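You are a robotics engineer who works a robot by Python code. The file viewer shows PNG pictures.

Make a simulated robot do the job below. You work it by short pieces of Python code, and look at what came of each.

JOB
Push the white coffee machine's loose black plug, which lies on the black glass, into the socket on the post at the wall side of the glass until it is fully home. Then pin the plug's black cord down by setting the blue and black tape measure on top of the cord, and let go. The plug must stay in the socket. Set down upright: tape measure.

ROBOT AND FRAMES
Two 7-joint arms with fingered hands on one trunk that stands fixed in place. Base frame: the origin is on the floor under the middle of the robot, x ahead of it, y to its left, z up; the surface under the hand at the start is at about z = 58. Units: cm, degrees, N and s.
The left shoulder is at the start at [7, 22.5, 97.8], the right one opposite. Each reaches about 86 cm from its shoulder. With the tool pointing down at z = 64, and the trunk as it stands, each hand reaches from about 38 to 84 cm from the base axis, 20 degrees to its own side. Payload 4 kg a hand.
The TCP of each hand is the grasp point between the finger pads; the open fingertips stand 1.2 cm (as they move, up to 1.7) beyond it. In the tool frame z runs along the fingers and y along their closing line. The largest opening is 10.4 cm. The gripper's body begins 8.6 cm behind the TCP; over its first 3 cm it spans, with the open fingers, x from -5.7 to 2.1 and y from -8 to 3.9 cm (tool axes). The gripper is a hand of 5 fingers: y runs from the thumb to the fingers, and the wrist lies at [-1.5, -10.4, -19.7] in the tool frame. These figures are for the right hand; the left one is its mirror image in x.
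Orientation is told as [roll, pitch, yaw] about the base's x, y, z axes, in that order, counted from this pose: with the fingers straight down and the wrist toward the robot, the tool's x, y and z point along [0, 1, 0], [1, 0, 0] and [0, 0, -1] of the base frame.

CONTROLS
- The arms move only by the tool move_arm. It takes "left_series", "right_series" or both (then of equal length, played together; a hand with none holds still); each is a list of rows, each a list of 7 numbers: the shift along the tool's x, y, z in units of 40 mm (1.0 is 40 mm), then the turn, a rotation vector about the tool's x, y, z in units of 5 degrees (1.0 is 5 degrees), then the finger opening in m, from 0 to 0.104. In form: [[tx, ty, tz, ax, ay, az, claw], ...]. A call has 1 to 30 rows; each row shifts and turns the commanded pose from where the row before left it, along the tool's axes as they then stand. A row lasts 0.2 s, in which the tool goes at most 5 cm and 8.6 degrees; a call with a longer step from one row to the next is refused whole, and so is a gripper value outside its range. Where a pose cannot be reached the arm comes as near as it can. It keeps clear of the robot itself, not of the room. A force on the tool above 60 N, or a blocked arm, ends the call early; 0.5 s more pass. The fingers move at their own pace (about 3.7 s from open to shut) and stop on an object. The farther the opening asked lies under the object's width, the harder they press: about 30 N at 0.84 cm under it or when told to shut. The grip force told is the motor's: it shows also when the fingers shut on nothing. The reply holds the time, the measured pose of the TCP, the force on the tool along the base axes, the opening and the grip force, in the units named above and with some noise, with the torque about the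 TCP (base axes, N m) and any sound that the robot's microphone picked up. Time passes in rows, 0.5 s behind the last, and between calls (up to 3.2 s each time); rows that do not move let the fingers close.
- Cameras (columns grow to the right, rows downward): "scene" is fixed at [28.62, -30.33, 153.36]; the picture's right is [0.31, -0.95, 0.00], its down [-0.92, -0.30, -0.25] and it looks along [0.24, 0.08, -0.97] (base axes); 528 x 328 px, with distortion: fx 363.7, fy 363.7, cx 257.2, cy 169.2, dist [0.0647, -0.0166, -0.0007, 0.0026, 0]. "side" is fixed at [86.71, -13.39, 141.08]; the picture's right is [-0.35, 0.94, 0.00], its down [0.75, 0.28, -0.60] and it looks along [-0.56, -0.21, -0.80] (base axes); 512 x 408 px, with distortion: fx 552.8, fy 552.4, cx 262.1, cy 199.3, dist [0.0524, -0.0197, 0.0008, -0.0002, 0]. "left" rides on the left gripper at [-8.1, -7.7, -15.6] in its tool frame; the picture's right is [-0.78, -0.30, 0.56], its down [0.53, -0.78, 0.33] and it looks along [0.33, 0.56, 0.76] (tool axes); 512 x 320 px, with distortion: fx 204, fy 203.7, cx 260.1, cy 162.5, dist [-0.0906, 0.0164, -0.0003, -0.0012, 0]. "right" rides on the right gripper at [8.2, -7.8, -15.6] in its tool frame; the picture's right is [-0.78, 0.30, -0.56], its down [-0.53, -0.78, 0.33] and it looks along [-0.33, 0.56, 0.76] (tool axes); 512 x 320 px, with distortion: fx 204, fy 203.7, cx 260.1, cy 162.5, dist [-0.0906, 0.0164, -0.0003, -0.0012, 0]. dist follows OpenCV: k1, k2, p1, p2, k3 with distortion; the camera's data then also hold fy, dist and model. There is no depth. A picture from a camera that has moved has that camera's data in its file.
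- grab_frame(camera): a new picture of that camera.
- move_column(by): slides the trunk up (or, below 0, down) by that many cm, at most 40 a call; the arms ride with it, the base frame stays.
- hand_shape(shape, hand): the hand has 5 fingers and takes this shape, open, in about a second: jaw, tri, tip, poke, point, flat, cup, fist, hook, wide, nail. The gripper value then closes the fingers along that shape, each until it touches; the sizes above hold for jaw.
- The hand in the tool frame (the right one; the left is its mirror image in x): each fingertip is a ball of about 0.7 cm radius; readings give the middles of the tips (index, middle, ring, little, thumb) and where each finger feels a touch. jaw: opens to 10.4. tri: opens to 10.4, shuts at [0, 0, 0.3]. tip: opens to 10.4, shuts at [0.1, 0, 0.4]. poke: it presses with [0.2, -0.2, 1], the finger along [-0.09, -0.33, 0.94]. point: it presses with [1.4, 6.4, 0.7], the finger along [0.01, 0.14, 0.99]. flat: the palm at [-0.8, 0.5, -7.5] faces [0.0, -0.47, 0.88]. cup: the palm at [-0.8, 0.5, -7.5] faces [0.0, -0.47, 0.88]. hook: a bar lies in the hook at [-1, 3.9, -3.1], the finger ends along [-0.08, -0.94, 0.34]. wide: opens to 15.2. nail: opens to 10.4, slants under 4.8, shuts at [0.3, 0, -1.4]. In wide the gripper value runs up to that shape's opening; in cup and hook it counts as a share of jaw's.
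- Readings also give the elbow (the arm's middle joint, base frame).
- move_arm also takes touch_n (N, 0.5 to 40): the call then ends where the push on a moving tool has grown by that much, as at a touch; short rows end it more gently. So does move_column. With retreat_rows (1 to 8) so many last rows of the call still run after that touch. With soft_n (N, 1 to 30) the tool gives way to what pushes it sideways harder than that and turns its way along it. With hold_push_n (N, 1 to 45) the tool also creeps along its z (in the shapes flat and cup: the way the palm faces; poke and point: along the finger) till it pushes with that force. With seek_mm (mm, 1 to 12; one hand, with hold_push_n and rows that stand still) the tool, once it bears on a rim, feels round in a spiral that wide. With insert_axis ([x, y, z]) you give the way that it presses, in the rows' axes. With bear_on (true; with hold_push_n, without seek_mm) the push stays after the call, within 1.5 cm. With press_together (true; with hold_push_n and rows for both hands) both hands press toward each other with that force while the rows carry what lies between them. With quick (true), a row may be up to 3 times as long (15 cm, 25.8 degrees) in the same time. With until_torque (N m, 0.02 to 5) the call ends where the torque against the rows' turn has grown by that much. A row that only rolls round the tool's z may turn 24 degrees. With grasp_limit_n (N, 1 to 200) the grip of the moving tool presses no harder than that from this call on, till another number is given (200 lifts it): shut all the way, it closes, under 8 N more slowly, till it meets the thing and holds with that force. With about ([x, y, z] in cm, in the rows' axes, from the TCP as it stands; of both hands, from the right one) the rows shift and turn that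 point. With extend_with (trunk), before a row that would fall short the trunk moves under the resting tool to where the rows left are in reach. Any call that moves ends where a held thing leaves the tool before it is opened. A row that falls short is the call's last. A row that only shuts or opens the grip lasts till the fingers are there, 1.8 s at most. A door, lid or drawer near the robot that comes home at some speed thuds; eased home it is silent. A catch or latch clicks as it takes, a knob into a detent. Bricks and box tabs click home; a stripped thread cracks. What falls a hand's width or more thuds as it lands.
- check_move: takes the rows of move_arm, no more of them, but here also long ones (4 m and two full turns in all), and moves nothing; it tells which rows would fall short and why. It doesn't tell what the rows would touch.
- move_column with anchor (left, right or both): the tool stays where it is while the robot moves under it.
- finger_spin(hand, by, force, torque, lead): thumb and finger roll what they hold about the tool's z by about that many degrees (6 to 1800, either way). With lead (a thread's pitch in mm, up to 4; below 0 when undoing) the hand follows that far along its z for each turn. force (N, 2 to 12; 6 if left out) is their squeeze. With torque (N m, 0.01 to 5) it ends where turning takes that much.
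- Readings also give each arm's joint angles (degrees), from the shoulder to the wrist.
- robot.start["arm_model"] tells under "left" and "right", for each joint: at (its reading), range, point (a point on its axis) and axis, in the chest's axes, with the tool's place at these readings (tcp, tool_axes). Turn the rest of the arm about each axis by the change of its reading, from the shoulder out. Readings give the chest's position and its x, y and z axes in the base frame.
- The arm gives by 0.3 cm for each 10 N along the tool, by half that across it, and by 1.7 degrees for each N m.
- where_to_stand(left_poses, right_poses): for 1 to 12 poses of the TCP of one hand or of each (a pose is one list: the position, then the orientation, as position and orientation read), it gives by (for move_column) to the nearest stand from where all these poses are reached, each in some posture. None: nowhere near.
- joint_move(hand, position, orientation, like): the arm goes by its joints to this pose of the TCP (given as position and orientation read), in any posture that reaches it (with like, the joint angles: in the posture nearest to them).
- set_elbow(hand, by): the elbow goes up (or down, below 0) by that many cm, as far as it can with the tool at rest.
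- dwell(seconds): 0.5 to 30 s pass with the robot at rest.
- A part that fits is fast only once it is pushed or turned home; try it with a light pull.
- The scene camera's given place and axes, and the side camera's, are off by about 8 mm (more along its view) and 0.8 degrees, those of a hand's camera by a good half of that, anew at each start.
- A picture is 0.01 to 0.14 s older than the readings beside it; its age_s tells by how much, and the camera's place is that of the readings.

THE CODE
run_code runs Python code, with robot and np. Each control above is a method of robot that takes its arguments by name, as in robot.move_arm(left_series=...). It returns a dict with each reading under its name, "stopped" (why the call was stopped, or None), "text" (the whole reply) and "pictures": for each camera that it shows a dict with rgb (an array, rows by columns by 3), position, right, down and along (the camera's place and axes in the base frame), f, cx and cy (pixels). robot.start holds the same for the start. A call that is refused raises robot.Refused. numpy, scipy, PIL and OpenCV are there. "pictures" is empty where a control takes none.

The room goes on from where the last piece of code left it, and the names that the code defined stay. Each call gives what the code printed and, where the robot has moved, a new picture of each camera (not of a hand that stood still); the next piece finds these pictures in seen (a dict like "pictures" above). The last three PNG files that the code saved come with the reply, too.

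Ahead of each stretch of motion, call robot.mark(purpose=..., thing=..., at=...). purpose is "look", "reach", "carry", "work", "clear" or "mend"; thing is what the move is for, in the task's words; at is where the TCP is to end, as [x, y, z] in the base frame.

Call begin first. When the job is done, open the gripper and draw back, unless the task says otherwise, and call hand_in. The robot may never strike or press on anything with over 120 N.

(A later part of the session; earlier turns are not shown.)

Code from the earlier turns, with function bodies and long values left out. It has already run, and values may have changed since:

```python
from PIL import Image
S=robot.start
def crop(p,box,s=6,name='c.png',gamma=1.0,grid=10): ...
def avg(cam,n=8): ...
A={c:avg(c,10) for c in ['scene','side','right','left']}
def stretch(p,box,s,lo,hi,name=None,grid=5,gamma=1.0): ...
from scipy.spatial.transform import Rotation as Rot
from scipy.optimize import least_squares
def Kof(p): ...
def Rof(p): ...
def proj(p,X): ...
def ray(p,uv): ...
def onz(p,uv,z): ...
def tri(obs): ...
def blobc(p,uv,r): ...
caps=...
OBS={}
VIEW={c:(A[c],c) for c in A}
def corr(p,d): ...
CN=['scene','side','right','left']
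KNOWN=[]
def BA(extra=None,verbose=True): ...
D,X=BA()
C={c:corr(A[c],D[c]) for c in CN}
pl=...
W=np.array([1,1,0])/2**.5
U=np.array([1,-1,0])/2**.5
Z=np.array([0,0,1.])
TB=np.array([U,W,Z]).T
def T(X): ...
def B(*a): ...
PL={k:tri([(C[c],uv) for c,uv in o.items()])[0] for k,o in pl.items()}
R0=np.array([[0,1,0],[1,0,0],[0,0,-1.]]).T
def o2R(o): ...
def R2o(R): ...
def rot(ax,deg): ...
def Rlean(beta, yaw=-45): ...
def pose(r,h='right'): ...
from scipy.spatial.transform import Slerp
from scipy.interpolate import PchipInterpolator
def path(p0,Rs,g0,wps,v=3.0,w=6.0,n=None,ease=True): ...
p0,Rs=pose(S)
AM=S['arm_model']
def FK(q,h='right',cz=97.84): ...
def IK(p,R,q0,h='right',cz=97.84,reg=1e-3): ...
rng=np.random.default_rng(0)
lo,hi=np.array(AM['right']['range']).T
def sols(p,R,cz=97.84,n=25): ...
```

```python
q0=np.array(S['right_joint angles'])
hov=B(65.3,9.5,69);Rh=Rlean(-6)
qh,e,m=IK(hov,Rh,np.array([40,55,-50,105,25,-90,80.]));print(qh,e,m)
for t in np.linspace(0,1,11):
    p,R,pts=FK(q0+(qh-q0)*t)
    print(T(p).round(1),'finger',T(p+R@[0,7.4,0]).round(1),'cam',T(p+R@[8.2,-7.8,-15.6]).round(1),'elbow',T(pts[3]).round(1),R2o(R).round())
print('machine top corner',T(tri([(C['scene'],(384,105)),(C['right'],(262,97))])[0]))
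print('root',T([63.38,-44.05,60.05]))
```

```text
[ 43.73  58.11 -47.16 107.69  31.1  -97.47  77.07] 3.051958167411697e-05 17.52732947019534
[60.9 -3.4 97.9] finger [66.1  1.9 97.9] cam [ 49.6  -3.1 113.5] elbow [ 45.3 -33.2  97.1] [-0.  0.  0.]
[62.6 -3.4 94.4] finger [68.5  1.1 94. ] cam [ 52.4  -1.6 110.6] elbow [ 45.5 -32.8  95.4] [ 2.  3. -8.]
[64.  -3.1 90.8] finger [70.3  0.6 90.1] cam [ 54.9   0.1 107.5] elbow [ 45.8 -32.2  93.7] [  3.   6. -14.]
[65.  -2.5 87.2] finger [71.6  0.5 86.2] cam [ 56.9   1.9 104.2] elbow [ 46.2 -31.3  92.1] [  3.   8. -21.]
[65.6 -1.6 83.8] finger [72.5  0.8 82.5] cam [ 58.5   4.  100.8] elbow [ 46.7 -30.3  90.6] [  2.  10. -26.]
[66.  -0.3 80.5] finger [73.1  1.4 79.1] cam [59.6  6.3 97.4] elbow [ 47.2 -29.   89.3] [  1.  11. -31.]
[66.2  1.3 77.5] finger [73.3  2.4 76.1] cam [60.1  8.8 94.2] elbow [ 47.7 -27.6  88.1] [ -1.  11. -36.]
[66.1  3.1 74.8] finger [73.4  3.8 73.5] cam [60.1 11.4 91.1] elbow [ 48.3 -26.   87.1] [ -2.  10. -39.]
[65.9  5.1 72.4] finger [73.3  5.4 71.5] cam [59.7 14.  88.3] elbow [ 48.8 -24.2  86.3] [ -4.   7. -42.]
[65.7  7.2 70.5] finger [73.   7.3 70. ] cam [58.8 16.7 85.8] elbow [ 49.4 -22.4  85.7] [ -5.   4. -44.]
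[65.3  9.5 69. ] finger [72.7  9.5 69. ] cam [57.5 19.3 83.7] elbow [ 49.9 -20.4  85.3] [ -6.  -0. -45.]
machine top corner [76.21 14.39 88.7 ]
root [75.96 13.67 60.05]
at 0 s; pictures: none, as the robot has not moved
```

```python
hov=B(63,9.5,70)
qh,e,m=IK(hov,Rh,np.array([40,55,-50,105,25,-90,80.]));print(qh,e,m)
robot.mark(purpose='reach',thing='black plug',at=[float(x) for x in B(65.5,8.5,60.7)])
r=robot.hand_shape(shape='tri',hand='right');print(r['right_fingertips'])
r=robot.joint_move(hand='right',position=hov.tolist(),orientation=R2o(Rh).tolist(),like=qh.tolist());print(r['text'])
```

```text
[  43.58   58.41  -46.91  112.52   31.66 -101.39   79.41] 4.1802707615569646e-05 13.608974427036529
[[0.96, 5.9, 0.37], [-0.95, 5.83, 0.37], [-2.53, -0.73, -4.98], [-3.67, -0.93, -5.63], [0.03, -5.89, 0.23]]
t: 3.9
left_position: [47.69, -4.78, 96.92]
left_orientation: [0.0, 0.0, -0.1]
left_wrist_force: [-0.1, 0.6, -0.1]
left_wrist_torque: [-0.04, -0.03, 0.0]
left_width: 10.36
left_grasp_force: 0.1
left_shape: jaw
left_fingertips: [[-0.55, 5.85, 0.36], [1.06, 5.85, 0.41], [2.75, 5.97, 0.03], [4.27, 5.68, -1.89], [-0.02, -5.89, 0.18]]
left_joint angles: [97.4, 6.7, -63.4, 100.9, 62.5, -115.1, 80.9]
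left_elbow: [39.63, 24.59, 102.92]
right_position: [51.24, -38.0, 69.94]
right_orientation: [-5.9, 0.1, -45.2]
right_wrist_force: [0.4, 0.9, -0.4]
right_wrist_torque: [-0.01, 0.03, 0.02]
right_width: 10.24
right_grasp_force: 0.0
right_shape: tri
right_fingertips: [[0.96, 5.9, 0.37], [-0.95, 5.83, 0.37], [-2.58, -0.79, -5.5], [-3.63, -0.73, -6.05], [-0.02, -6.05, 0.23]]
right_joint angles: [41.8, 57.6, -44.6, 112.6, 30.7, -101.9, 78.5]
right_elbow: [20.68, -49.53, 84.84]
trunk travel left (down, up): [-47.3, 46.7]
chest position: [0.01, -0.01, 97.89]
chest axes: [[1.0, 0.0, -0.0002], [0.0, 1.0, 0.0002], [0.0002, -0.0002, 1.0]]
at 4 s; pictures: scene, right, side
```

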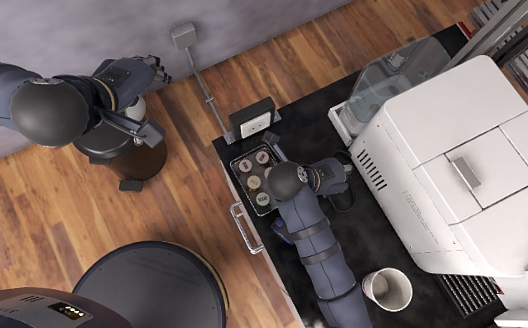

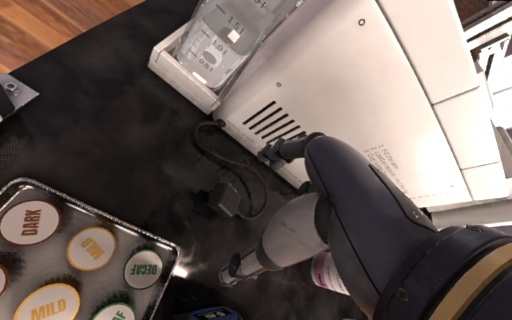

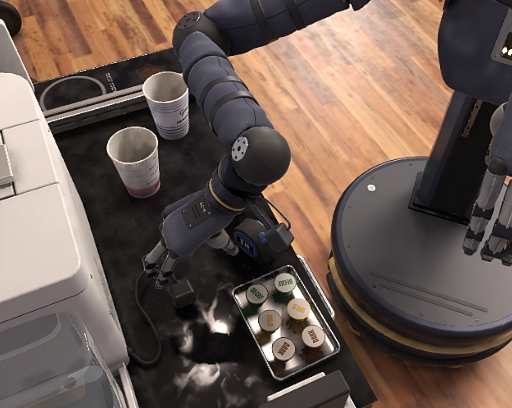

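```python
def avg(cam,n=8):
    ps=[robot.grab_frame(camera=cam)['pictures'][cam] for i in range(n)]
    q=dict(ps[-1])
    for k in ['rgb','position','right','down','along']: q[k]=np.mean([np.asarray(p[k],np.float64) for p in ps],0)
    return q
R1=avg('right',12);S1=avg('side',10)
print(R1['position'],seen['right']['position'])
stretch(R1,(188,168,258,233),15,0,90,'a.png',gamma=.8)
crop(R1,(0,60,200,320),4,'b.png',.8)
crop(S1,(130,220,300,330),6,'c.png',.6);
```

```text
[ 52.81 -25.4   84.72] [ 52.81 -25.4   84.72]
at 4 s; pictures: a.png, b.png, c.png
```

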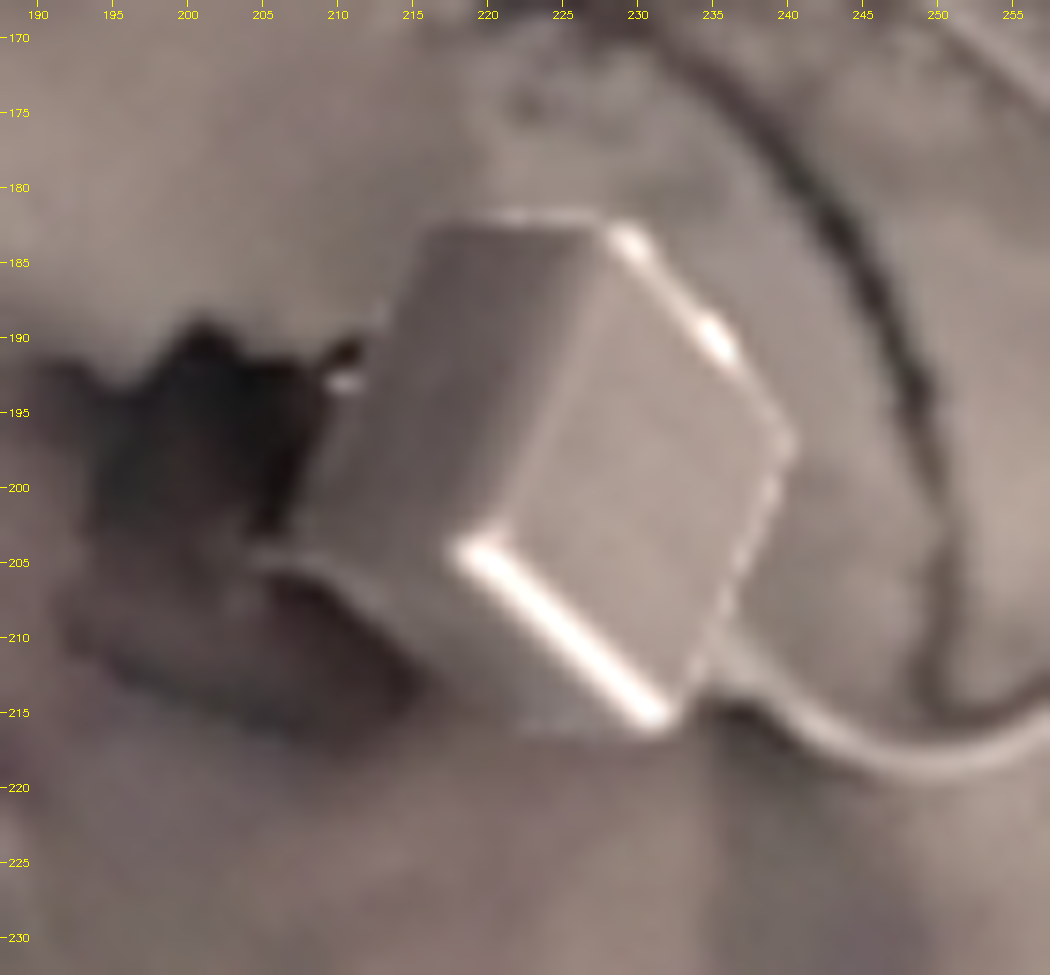

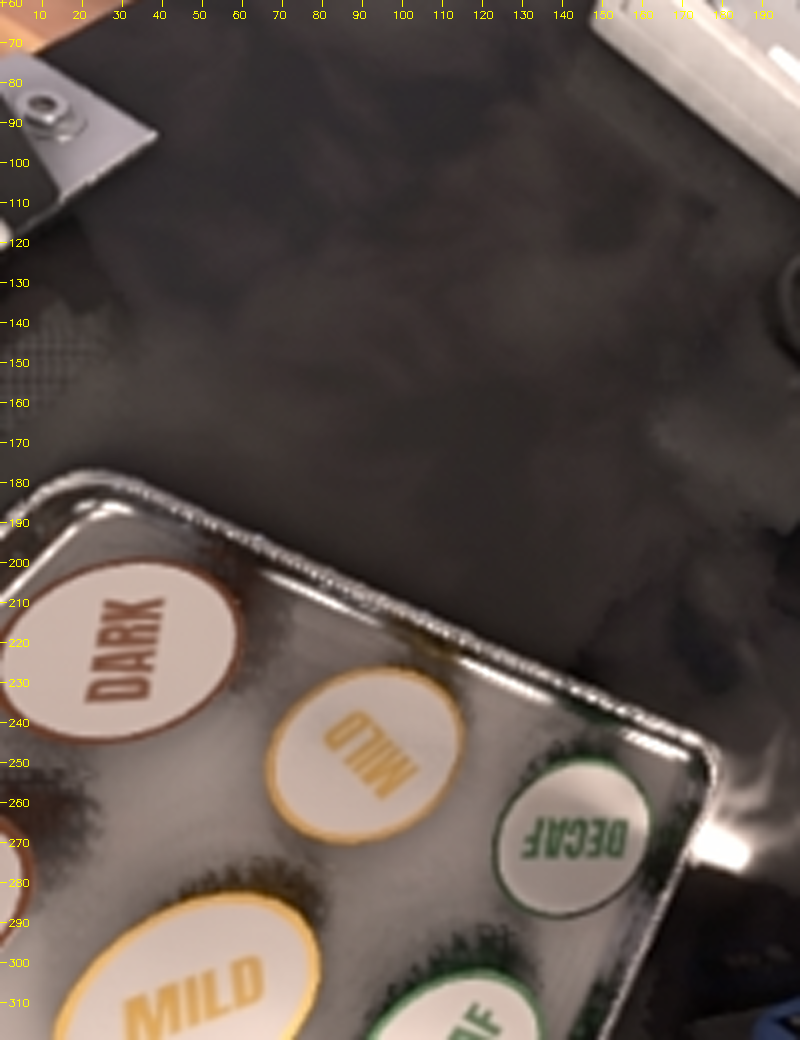

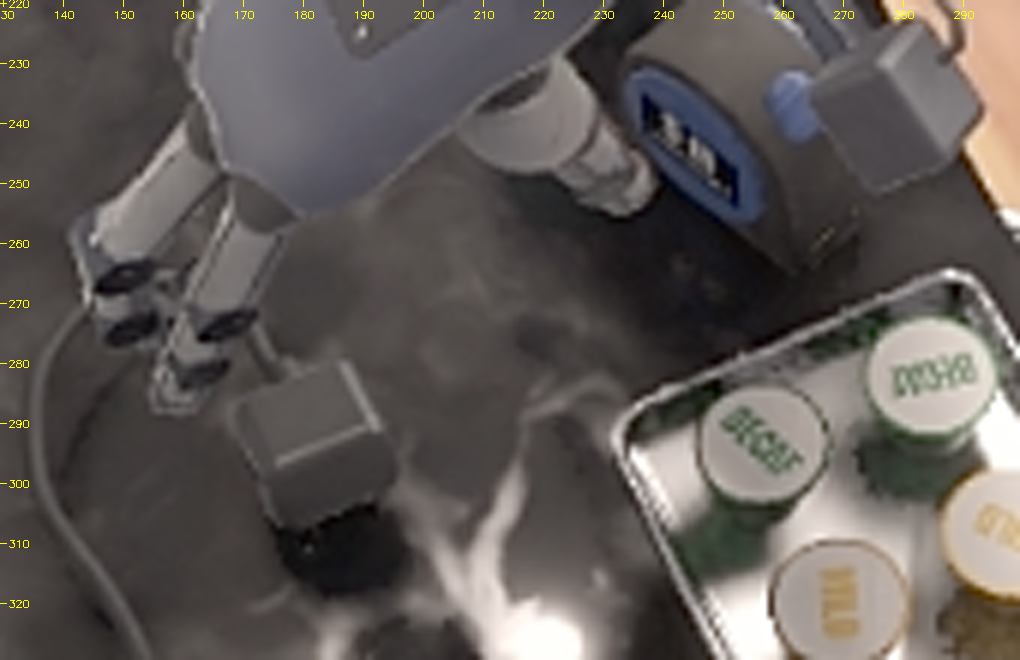

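```python
VIEW['r1']=(R1,'right')
OBS['cap3']['r1']=(91.8,247.8);OBS['cap5']['r1']=(143,268.3);OBS['footR']['r1']=(39,93)
pl['FL']['r1']=(219.5,204.3);pl['BL']['r1']=(231.3,215.3);pl['BR']['r1']=(240,197);pl['FR']['r1']=(228.3,182.7)
for k in pl: OBS['plug'+k]=pl[k]
OBS['FLb']={'r1':(207.5,204.3),'side':(195.3,300),'left':(474.8,132.5)}
OBS['FRb']={'r1':(216.8,183),'side':(177,307.3),'left':(476,119.5)}
D,X=BA(verbose=False);print(D)
for n in X: print(n,T(X[n]))
def cam(v): return corr(VIEW[v][0],D[VIEW[v][1]])
def boxpts(x):
    c=B(x[:3]);R=rot(Z,x[3])@rot(U,x[4])@TB;a,b,t=x[5:8]/2
    L={'plugFL':(-a,b,t),'plugBL':(-a,-b,t),'plugBR':(a,-b,t),'plugFR':(a,b,t),'FLb':(-a,b,-t),'FRb':(a,b,-t),'BLb':(-a,-b,-t),'BRb':(a,-b,-t)}
    return {k:c+R@np.array(v) for k,v in L.items()},c,R
def f(x):
    P,_,_=boxpts(x);return np.concatenate([proj(cam(v),P[k])[0]-uv for k in P if k in OBS for v,uv in OBS[k].items()])
s=least_squares(f,[65.5,8.5,60.6,0,28,3.2,3.4,2.3]);print(s.x,np.std(s.fun))
P,pc,pR=boxpts(s.x);PX=s.x
for k in P: print(k,T(P[k]))
for v,uv in [('r1',(210.3,193)),('r1',(205.5,205)),('side',(181,311)),('left',(475.5,136))]:
    d=ray(cam(v),uv);o=pR.T@(cam(v)['position']-pc);d=pR.T@d
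    for sgn in (.95,-.95): print(v,uv,o+d*(sgn-o[0])/d[0])
print(pR.T@(tri([(cam('r1'),(210.3,193)),(cam('side'),(181,311))])[0]-pc))
```

```text
{'scene': array([-0.14,  0.04, -0.07,  0.42, -0.38,  0.46]), 'side': array([ 0.08,  0.09,  0.07, -0.  , -0.2 , -0.16]), 'right': array([ 0.15, -0.11,  0.61, -0.04, -0.02, -0.09]), 'left': array([-0.17,  0.19,  0.06, -0.09, -0.01,  0.1 ])}
cap0 [49.72 23.67 60.3 ]
cap1 [54.69 23.62 60.3 ]
cap2 [49.69 18.59 60.3 ]
cap3 [54.71 18.58 60.29]
cap4 [49.66 13.55 60.29]
cap5 [54.73 13.57 60.29]
corner [44.8  35.13 57.2 ]
pFL [50.91 32.12 68.66]
pBL [50.97 34.99 68.61]
pBR [62.62 35.   68.52]
pFR [62.52 32.02 68.91]
h1 [55.85 31.13 63.24]
h2 [57.74 30.93 63.48]
btn [50.26  5.92 63.54]
fL [52.61 31.24 67.77]
fR [60.89 31.13 67.71]
footL [48.36 32.11 57.01]
footR [65.14 31.75 58.04]
plugFL [64.07  9.54 61.75]
plugBL [64.13  6.54 60.11]
plugBR [67.27  6.41 60.05]
plugFR [67.19  9.62 61.79]
FLb [64.03 10.25 59.75]
FRb [67.14 10.38 59.88]
[65.64  8.44 60.06  0.74 25.51  3.13  3.35  1.93] 0.4124519632193316
plugFL [64.06  9.52 61.65]
plugBL [64.1   6.49 60.2 ]
plugBR [67.23  6.53 60.2 ]
plugFR [67.19  9.56 61.65]
FLb [64.05 10.34 59.91]
FRb [67.18 10.39 59.91]
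BLb [64.09  7.32 58.47]
BRb [67.22  7.36 58.47]
r1 (210.3, 193) [ 0.95 -0.33 -3.28]
r1 (210.3, 193) [-0.95  3.32  0.38]
r1 (205.5, 205) [ 0.95 -4.96 -7.72]
r1 (205.5, 205) [-0.95 -0.48 -3.26]
side (181, 311) [ 0.95 -1.15 -4.14]
side (181, 311) [ -0.95 -31.59 -27.82]
left (475.5, 136) [ 0.95 -2.44 -6.36]
left (475.5, 136) [-0.95 -0.17 -3.2 ]
[ 1.02 -0.46 -3.51]
at 4 s; pictures: none, as the robot has not moved
```

```python
SC1=avg('scene',8)
a=crop(SC1,(320,90,400,200),8,None,1.3,10);b=crop(A['right'],(185,90,265,200),8,None,2,10)
Image.fromarray(np.hstack([a,b])).save('a.png')
crop(R1,(140,0,380,150),5,'b.png',1.3,10)
crop(A['left'],(390,0,512,100),8,'c.png',1.6,10);
```

```text
at 4 s; pictures: a.png, b.png, c.png
```

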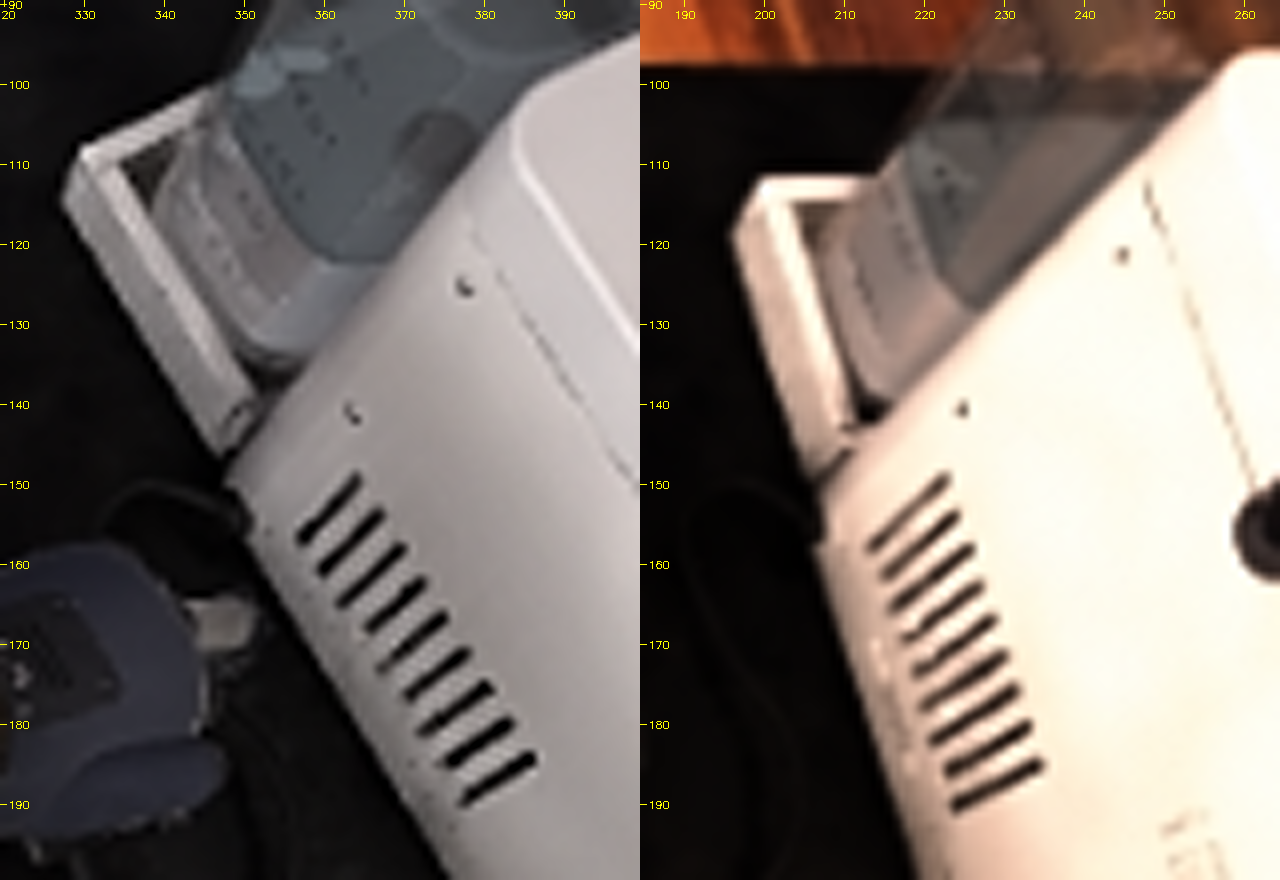

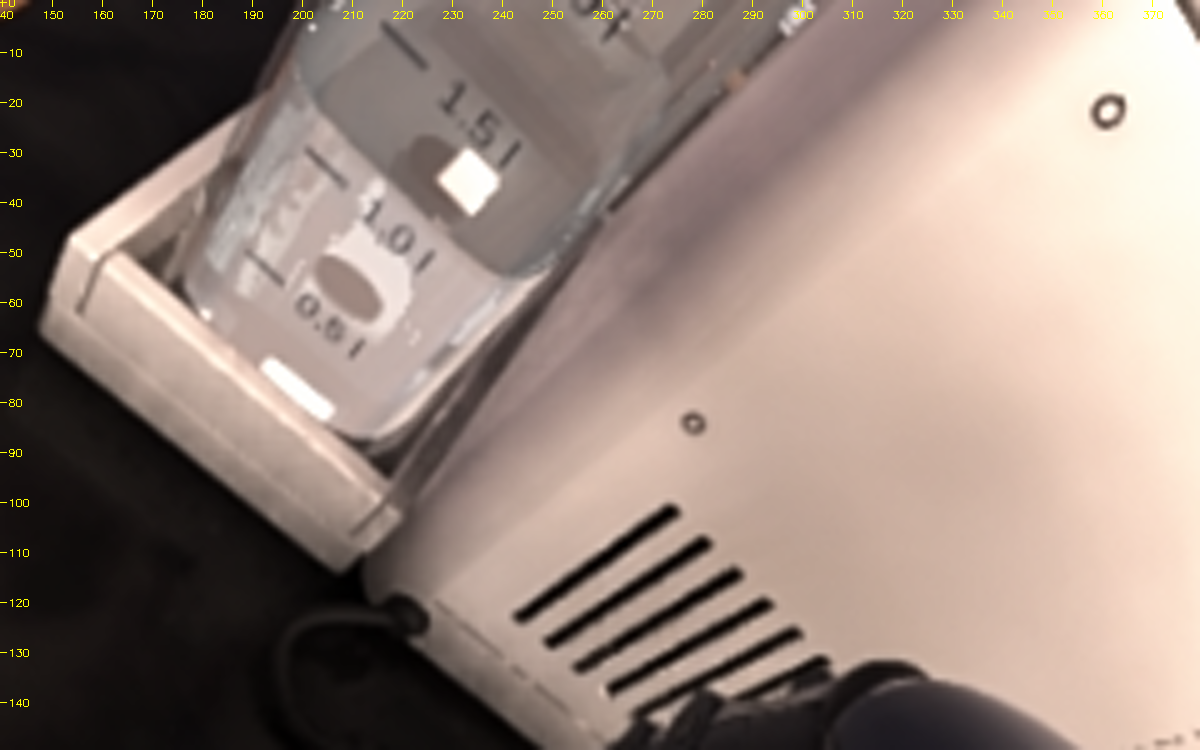

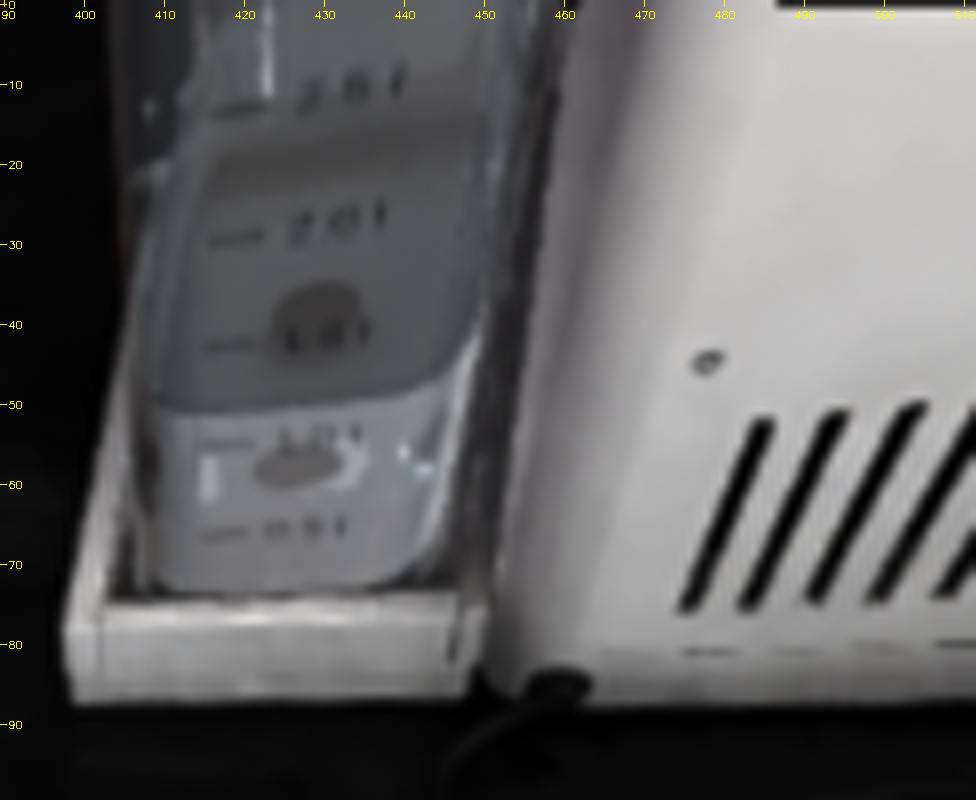

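```python
OBS['scr1']={'scene':(363.6,140.8),'right':(224.8,140.5),'r1':(278.2,84.1),'left':(477.9,44.8)}
OBS['scr2']={'scene':(377.7,125.2),'right':(244.7,121.3),'r1':(361.1,21.6)}
OBS['v1t']={'scene':(364,148.8),'right':(222.8,149.1),'r1':(274.4,101.2),'left':(485.3,51.8)}
OBS['v1b']={'scene':(357.2,157.4),'right':(213.2,158.3),'r1':(242.8,123.6),'left':(475.2,76)}
OBS['v9t']={'scene':(386,183.8),'right':(234.6,184.8)}
OBS['v9b']={'scene':(377.4,190),'right':(223.6,190.6)}
OBS['tin']={'scene':(334,109.8),'right':(202.8,114.7),'r1':(162.3,49.2),'left':(403,73.8)}
OBS['tbot']={'scene':(327,114.7),'right':(195.6,118.8),'r1':(147.2,65),'left':(398.5,87.3)}
def extra(X):
    return [(X['h1'][2]-X['h2'][2])/.02,(X['footL'][2]-X['footR'][2])/.03,(X['fL'][2]-X['fR'][2])/.05,(X['pFL'][2]-X['pFR'][2])/.05,(X['pBL'][2]-X['pBR'][2])/.05,(X['v1t'][2]-X['v9t'][2])/.03,(X['v1b'][2]-X['v9b'][2])/.03,*((X['v1t']-X['v1b'])[:2]/.03)]
D,X=BA(extra,verbose=True)
for n in X: print(n,T(X[n]))
s=least_squares(f,[65.5,8.5,60.6,0,28,3.2,3.4,2.3]);print(s.x,np.std(s.fun))
P,pc,pR=boxpts(s.x);PX=s.x
```

```text
{'scene': array([-0.27,  0.13,  0.03,  0.51, -0.29,  0.36]), 'side': array([ 0.1 ,  0.07,  0.13, -0.02, -0.24, -0.17]), 'right': array([ 0.15, -0.16,  0.59, -0.03,  0.01, -0.09]), 'left': array([-0.16,  0.13,  0.09, -0.1 , -0.02,  0.08])} 0.5431309370112316
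cap0 [ 51.94 -18.44  60.39] [-0.01  0.02  0.05  0.02  0.08  0.13 -0.08 -0.  ]
cap1 [ 55.42 -21.98  60.39] [ 0.22  0.3  -0.01  0.18 -0.14  0.05 -0.06  0.02]
cap2 [ 48.33 -22.    60.39] [ 0.02  0.35  0.21 -0.04  0.31  0.14 -0.26 -0.13]
cap3 [ 51.88 -25.56  60.39] [ 0.05  0.23 -0.01 -0.21 -0.02 -0.01 -0.09 -0.36 -0.1  -0.02]
cap4 [ 44.76 -25.55  60.39] [-0.05  0.3   0.04 -0.21  0.2  -0.04 -0.29 -0.11]
cap5 [ 48.36 -29.12  60.39] [-0.07 -0.01 -0.19  0.03  0.12  0.03 -0.29 -0.28  0.05  0.29]
corner [56.56 -6.88 57.32] [ 0.08 -0.45 -0.44  0.02 -0.24 -0.05 -0.09  0.92]
pFL [ 58.75 -13.31  68.8 ] [ 0.61  0.66  0.12  0.03  0.01 -0.53]
pBL [ 60.8  -11.32  68.69] [-0.21  0.05 -0.28 -0.01  0.12 -0.08 -0.21  0.37]
pBR [ 68.99 -19.55  68.69] [-0.11 -0.34 -0.13  0.02  0.33 -0.06]
pFR [ 66.99 -21.54  68.81] [ 0.03  0.33  0.02  0.27 -0.64 -0.17]
h1 [ 61.48 -17.52  63.46] [-0.09 -0.23  0.02 -0.13  0.34  0.11]
h2 [ 62.78 -18.95  63.46] [ 0.   -0.18  0.16  0.01  0.06  0.33]
btn [ 39.79 -31.35  63.63] [-0.07 -0.13  0.03 -0.03  0.05  0.15 -0.02 -0.03]
fL [ 59.31 -15.13  67.84] [0.81 0.03 0.45 0.19 0.46 0.08]
fR [ 65.09 -21.04  67.83] [ 0.03 -0.11  0.07 -0.46 -0.31  0.45 -0.13 -0.29]
footL [ 56.76 -11.67  57.66] [-0.25 -0.09 -0.25 -0.16  0.66 -0.48]
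footR [ 68.8  -23.6   57.66] [ 0.37 -0.28  0.02  0.06 -0.4   0.31  0.05  0.12]
plugFL [ 52.11 -38.54  61.84] [-0.19 -0.09 -0.15 -0.07 -0.2  -0.02  0.33  0.01 -0.17 -0.13]
plugBL [ 50.03 -40.71  60.21] [ 0.01  0.16  0.03  0.46  0.05 -0.14  0.   -0.53  0.1   0.56]
plugBR [ 52.15 -43.02  60.14] [-0.11  1.26  0.06 -0.19 -0.28  0.25 -0.15 -0.26 -0.07 -0.57]
plugFR [ 54.36 -40.69  61.88] [-0.31 -0.16 -0.2   0.52 -0.28 -0.61  0.55  0.23  0.25  0.11]
FLb [ 52.57 -38.01  59.85] [-0.15 -0.6   0.04 -0.25  0.2   0.48]
FRb [ 54.86 -40.12  59.97] [ 0.03 -0.05  0.08  0.06  0.08  0.02]
scr1 [ 63.3  -44.56  71.47] [-0.02  0.13 -0.22  0.09 -0.14 -0.19  0.2  -0.09]
scr2 [ 63.29 -44.66  81.46] [-0.28 -0.07  0.25  0.2  -0.   -0.02]
v1t [ 62.3  -45.61  69.37] [ 0.43  0.05  0.15 -0.02 -0.01 -0.13 -0.03  0.3 ]
v1b [ 62.3  -45.61  62.5 ] [-0.21 -0.25 -0.37  0.07  0.12 -0.04  0.16  0.08]
v9t [ 55.43 -52.38  69.37] [ 0.01  0.11  0.02 -0.12]
v9b [ 55.49 -52.5   62.5 ] [-0.03 -0.21 -0.01  0.25]
tin [ 73.7  -36.59  61.71] [-0.06 -0.01  0.12 -0.15  0.53 -0.01 -0.7   1.5 ]
tbot [ 73.61 -35.38  58.09] [ 0.07 -0.42 -0.   -0.49 -0.14  0.42  0.29 -0.32]
cap0 [49.76 23.69 60.39]
cap1 [54.73 23.64 60.39]
cap2 [49.73 18.62 60.39]
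cap3 [54.76 18.61 60.39]
cap4 [49.71 13.58 60.39]
cap5 [54.78 13.6  60.39]
corner [44.85 35.13 57.32]
pFL [50.96 32.13 68.8 ]
pBL [51.   34.99 68.69]
pBR [62.61 34.96 68.69]
pFR [62.6  32.14 68.81]
h1 [55.86 31.08 63.46]
h2 [57.79 30.99 63.46]
btn [50.31  5.97 63.63]
fL [52.64 31.24 67.84]
fR [60.9  31.14 67.83]
footL [48.39 31.88 57.66]
footR [65.33 31.96 57.66]
plugFL [64.1   9.59 61.84]
plugBL [64.17  6.59 60.21]
plugBR [67.3   6.46 60.14]
plugFR [67.21  9.67 61.88]
FLb [64.06 10.3  59.85]
FRb [67.16 10.42 59.97]
scr1 [76.27 13.25 71.47]
scr2 [76.33 13.17 81.46]
v1t [76.3  11.8  69.37]
v1b [76.3 11.8 62.5]
v9t [76.23  2.16 69.37]
v9b [76.37  2.11 62.5 ]
tin [77.99 26.24 61.71]
tbot [77.07 27.03 58.09]
[65.67  8.49 60.15  0.76 25.46  3.12  3.34  1.92] 0.4225553817351149
at 4 s; pictures: none, as the robot has not moved
```

```python
def show(r,h='right'):
    p,R=pose(r,h)
    print('t',r['t'],'stop',r['stopped'],'uwz',T(p),'ori',r[h+'_orientation'],'F(uwz)',T(r[h+'_wrist_force']),'Tq',T(r[h+'_wrist_torque']),'w',r[h+'_width'],'g',r[h+'_grasp_force'])
    print('  q',r[h+'_joint angles'],'elbow',T(r[h+'_elbow']),'tips',r[h+'_fingertips'])
    for k in r:
        if k not in S and k!='text': print('  ',k,r[k])
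Rg=Rlean(-3,-44.5)
G=pc+pR@np.array([0,-.15,.2])-.35*Rg[:,2];print(T(G))
p,R=hov,Rh
pre=G-3*Rg[:,2]
rows=path(p,R,.058,[(G-6*Rg[:,2],Rg,.058),(pre,Rg,.058)],n=9)
chk=rows+path(pre,Rg,.058,[(G,Rg,.058)],n=2)+path(G,Rg,.03,[(B(64,14,67),Rlean(20),.03),(B(56.8,29.8,63.5),Rlean(61),.03)],n=14)
print(robot.check_move(right_series=chk)['text'])
r=robot.move_arm(right_series=rows);show(r);print(T(pre),R2o(Rg))
R2=avg('right',10);S2=avg('side',10)
stretch(R2,(185,140,295,250),9,0,110,'a.png',gamma=.8)
crop(S2,(130,240,240,330),9,'b.png',.6,5);
crop(R2,(0,0,512,320),2,'c.png',.7,20);
```

```text
[65.67  8.28 60.62]
every row is in reach
right fingertips at the last pose, as now bent (base frame): [[65.8, -22.7, 64.1], [65.3, -23.4, 62.5], [56.5, -22.9, 64.0], [55.6, -23.6, 63.2], [57.1, -14.8, 63.4]]
t 6.0 stop None uwz [65.63  8.37 63.57] ori [-3.1, 0.2, -44.5] F(uwz) [0.07 0.35 0.4 ] Tq [-0.03 -0.   -0.03] w 5.72 g 0.1
  q [34.3, 58.9, -44.7, 105.8, 27.3, -87.6, 79.4] elbow [ 48.44 -22.2   83.41] tips [[0.93, 3.59, 0.42], [-0.89, 3.63, 0.33], [-2.58, -0.79, -5.5], [-3.54, -0.81, -6.19], [-0.04, -3.75, 0.28]]
   right joints allow a turn about the tool's z of [100.0, -220.0]
[65.67  8.44 63.61] [ -3.    0.  -44.5]
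at 6 s; pictures: scene, right, side, a.png, b.png, c.png
```

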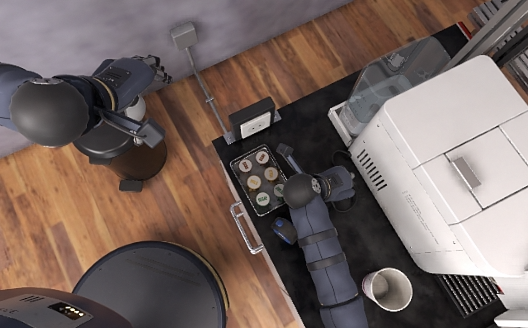

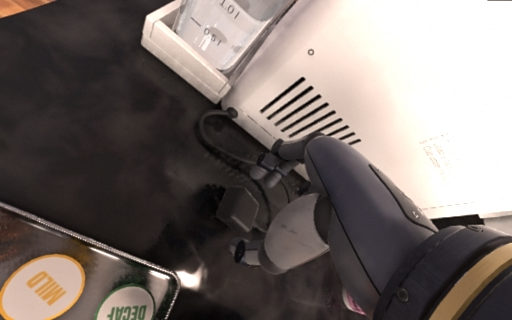

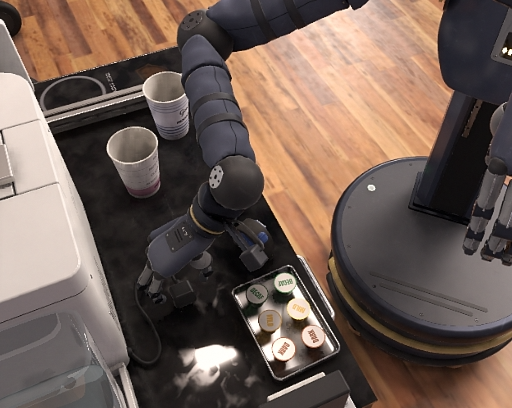

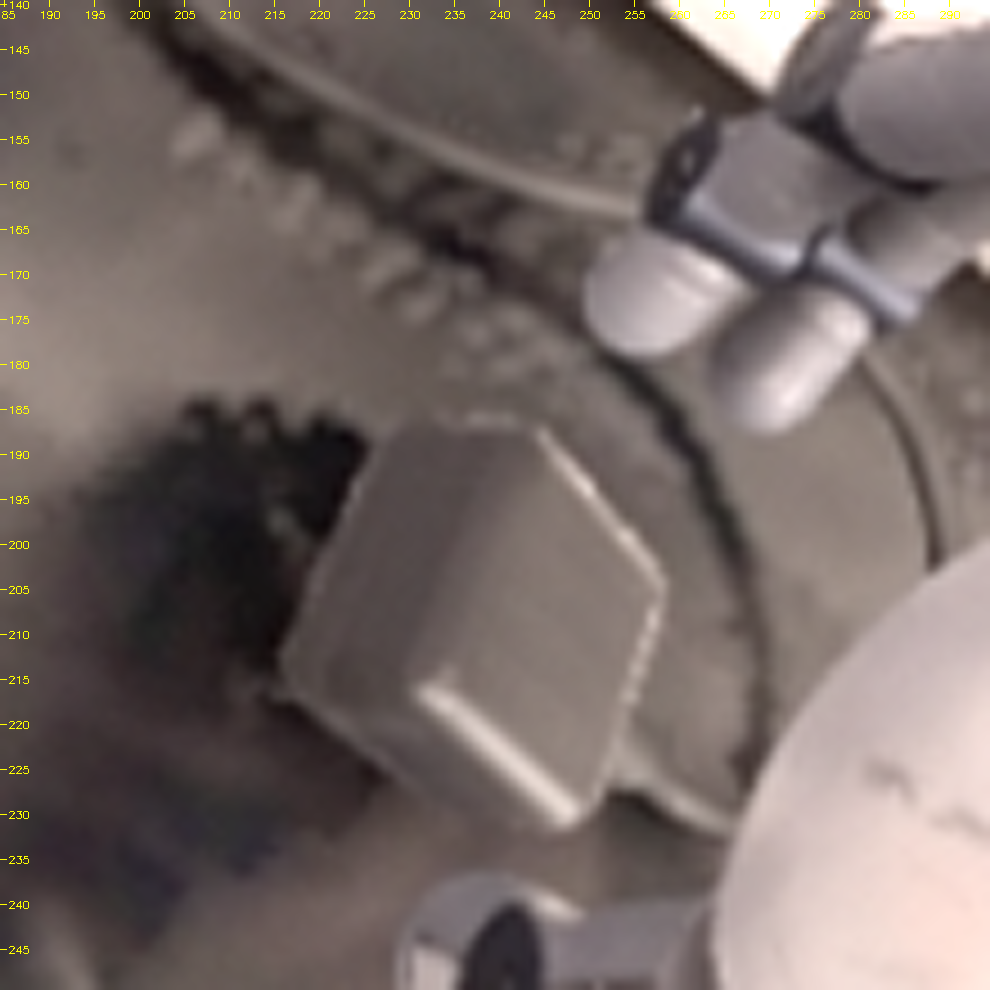

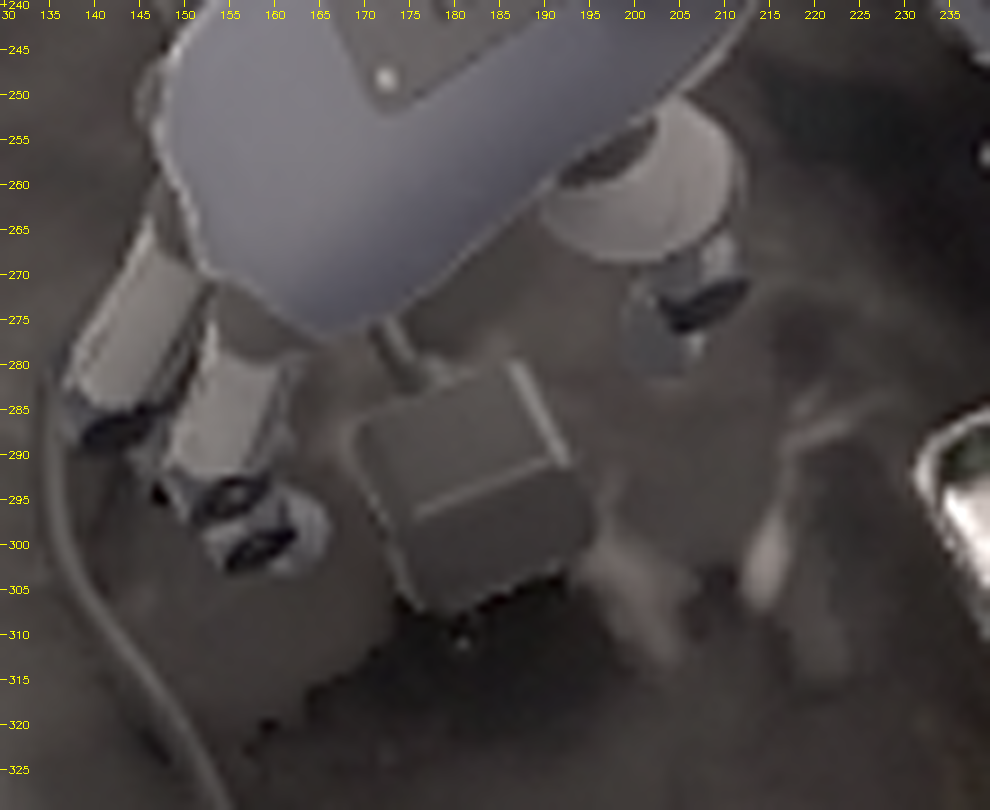

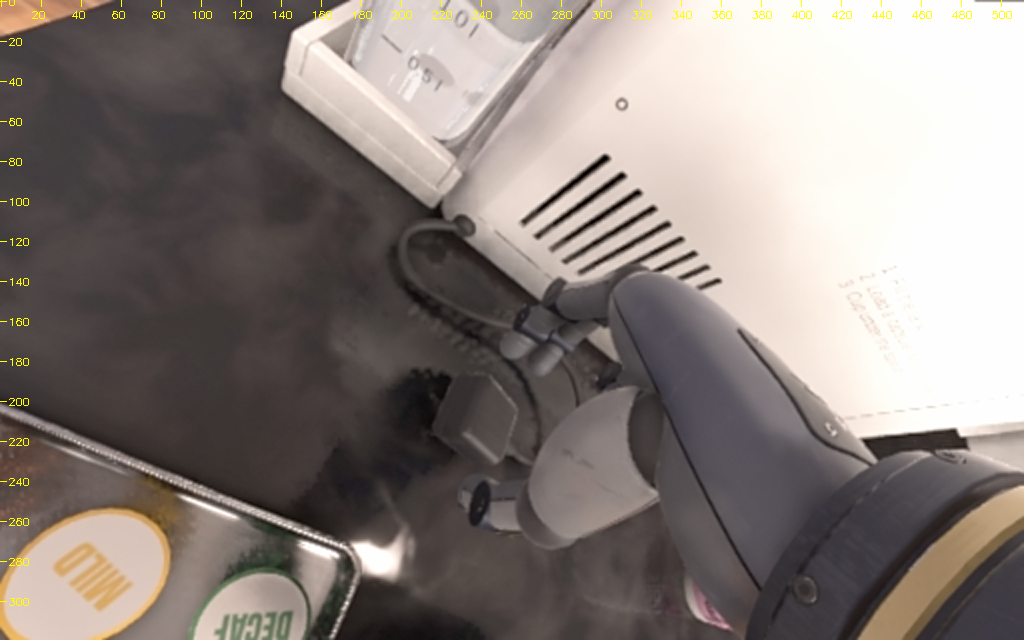

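```python
VIEW['r2']=(R2,'right')
p,R=pose(r);tips=[p+R@np.array(t) for t in r['right_fingertips']]
print(proj(cam('r2'),tips),proj(cam('side'),tips))
KNOWN[:]=[('r2',np.array((256,172.5)),tips[0],.8),('r2',np.array((269.7,181.5)),tips[1],.8),('side',np.array((161.3,298.3)),tips[0],.8),('side',np.array((203,276.8)),tips[4],.8)]
new={'plugFL':(232,216),'plugBL':(248,230.3),'plugBR':(257.7,204.5),'plugFR':(243.3,187.3),'FLb':(217,215),'FRb':(228,187.3),'scr1':(310.3,51.5),'v1t':(303.2,77.8),'v1b':(261,111.3),'v9t':(359.5,139.8),'tbot':(140.3,44.3)}
for k,uv in new.items(): print(k,proj(cam('r2'),X[k])[0]-uv);OBS[k]['r2']=uv
D,X=BA(extra,verbose=False);print(D)
for n in X: print(n,T(X[n]))
print(proj(cam('r2'),tips),proj(cam('side'),tips))
s=least_squares(f,[65.5,8.5,60.6,0,28,3.2,3.4,2.3]);print(s.x,np.std(s.fun))
P,pc,pR=boxpts(s.x);PX=s.x
```

```text
[[258.43 169.05]
 [272.72 177.72]
 [322.33 216.7 ]
 [338.27 221.29]
 [241.78 244.94]] [[159.71 297.32]
 [155.66 287.31]
 [174.76 250.48]
 [172.25 243.12]
 [201.87 274.17]]
plugFL [-1.37 -0.76]
plugBL [-1.76 -0.65]
plugBR [-1.32 -0.72]
plugFR [-1.13 -0.95]
FLb [-2.34 -0.65]
FRb [-1.31 -0.53]
scr1 [-2.01 -1.14]
v1t [-1.63 -1.15]
v1b [-2.67  0.01]
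v9t [-1.31 -0.77]
tbot [-1.58 -2.58]
{'scene': array([-0.31, -0.1 ,  0.11,  0.48, -0.06,  0.36]), 'side': array([ 0.06,  0.09,  0.14,  0.04, -0.35,  0.11]), 'right': array([ 0.31, -0.61,  0.58, -0.32,  0.24, -0.27]), 'left': array([-0.15, -0.11,  0.08,  0.02,  0.12, -0.02])}
cap0 [50.11 23.61 60.7 ]
cap1 [55.06 23.56 60.7 ]
cap2 [50.07 18.57 60.7 ]
cap3 [55.08 18.58 60.7 ]
cap4 [50.04 13.55 60.7 ]
cap5 [55.09 13.58 60.7 ]
corner [45.25 35.01 57.51]
pFL [51.3  32.05 69.04]
pBL [51.34 34.89 68.9 ]
pBR [62.91 34.87 68.9 ]
pFR [62.9  32.05 69.04]
h1 [56.2  31.   63.68]
h2 [58.13 30.9  63.68]
btn [50.61  5.97 63.98]
fL [52.98 31.16 68.1 ]
fR [61.2  31.04 68.09]
footL [48.77 31.8  57.83]
footR [65.67 31.9  57.83]
plugFL [64.37  9.57 62.25]
plugBL [64.42  6.57 60.71]
plugBR [67.53  6.43 60.59]
plugFR [67.45  9.63 62.3 ]
FLb [64.32 10.26 60.31]
FRb [67.41 10.39 60.42]
scr1 [76.5  13.21 71.79]
scr2 [76.6  13.28 81.69]
v1t [76.47 11.76 69.76]
v1b [76.47 11.76 63.03]
v9t [76.44  2.15 69.76]
v9b [76.55  2.09 63.03]
tin [78.32 26.2  61.86]
tbot [77.69 26.99 57.74]
[[256.04 172.48]
 [270.33 181.06]
 [318.98 221.78]
 [334.81 226.43]
 [238.9  248.93]] [[161.6  298.26]
 [157.51 288.27]
 [176.43 251.34]
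 [173.89 244.  ]
 [203.62 274.92]]
[65.92  8.45 60.6   0.83 25.21  3.09  3.32  1.89] 0.49727028960943565
at 6 s; pictures: none, as the robot has not moved
```

```python
G=B(65.8,8.27,60.87)
CP,CR=pre,Rg
def go(wps,g0=None,n=None,v=3.0,w=6.0,ease=True,hold=0,**kw):
    global CP,CR,r
    rows=path(CP,CR,wps[0][2] if g0 is None else g0,wps,v,w,n,ease)
    rows+=[[0,0,0,0,0,0,rows[-1][6]]]*hold
    r=robot.move_arm(right_series=rows,**kw);show(r)
    if r['stopped'] or any(k in kw for k in('hold_push_n','soft_n')): CP,CR=pose(r)
    else: CP,CR=np.array(wps[-1][0]),wps[-1][1]
    print('  cmd',T(CP),R2o(CR))
    return r
go([(G,Rg,.048)],n=3)
R3=avg('right',10);S3=avg('side',10)
VIEW['r3']=(R3,'right')
a=stretch(R3,(210,140,305,235),10,0,110,'a.png',gamma=.8)
crop(S3,(140,255,230,325),11,'b.png',.6,5);
crop(R3,(0,0,512,320),2,'c.png',.7,20);
print({k:proj(cam('r3'),X[k])[0] for k in new})
```

```text
t 7.1 stop None uwz [65.8   8.25 60.89] ori [-3.1, 0.2, -44.5] F(uwz) [-0.07 -0.64  0.3 ] Tq [-0.01  0.01  0.01] w 4.8 g 0.1
  q [32.0, 57.9, -45.6, 103.3, 24.9, -84.3, 80.4] elbow [ 48.05 -22.44  82.92] tips [[0.89, 3.03, 0.37], [-0.88, 3.08, 0.29], [-2.58, -0.79, -5.5], [-3.67, -0.91, -6.22], [-0.05, -3.29, 0.21]]
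   right joints allow a turn about the tool's z of [110.0, -220.0]
  cmd [65.8   8.27 60.87] [ -3.    0.  -44.5]
{'plugFL': array([247.98, 214.08]), 'plugBL': array([263.63, 230.27]), 'plugBR': array([273.18, 201.49]), 'plugFR': array([259.56, 181.69]), 'FLb': array([228.9 , 213.16]), 'FRb': array([241.23, 182.2 ]), 'scr1': array([337.65,  26.65]), 'v1t': array([327.44,  58.29]), 'v1b': array([274.9 ,  99.17]), 'v9t': array([384.51, 130.23]), 'tbot': array([142.63,  25.04])}
at 7 s; pictures: scene, right, side, a.png, b.png, c.png
```

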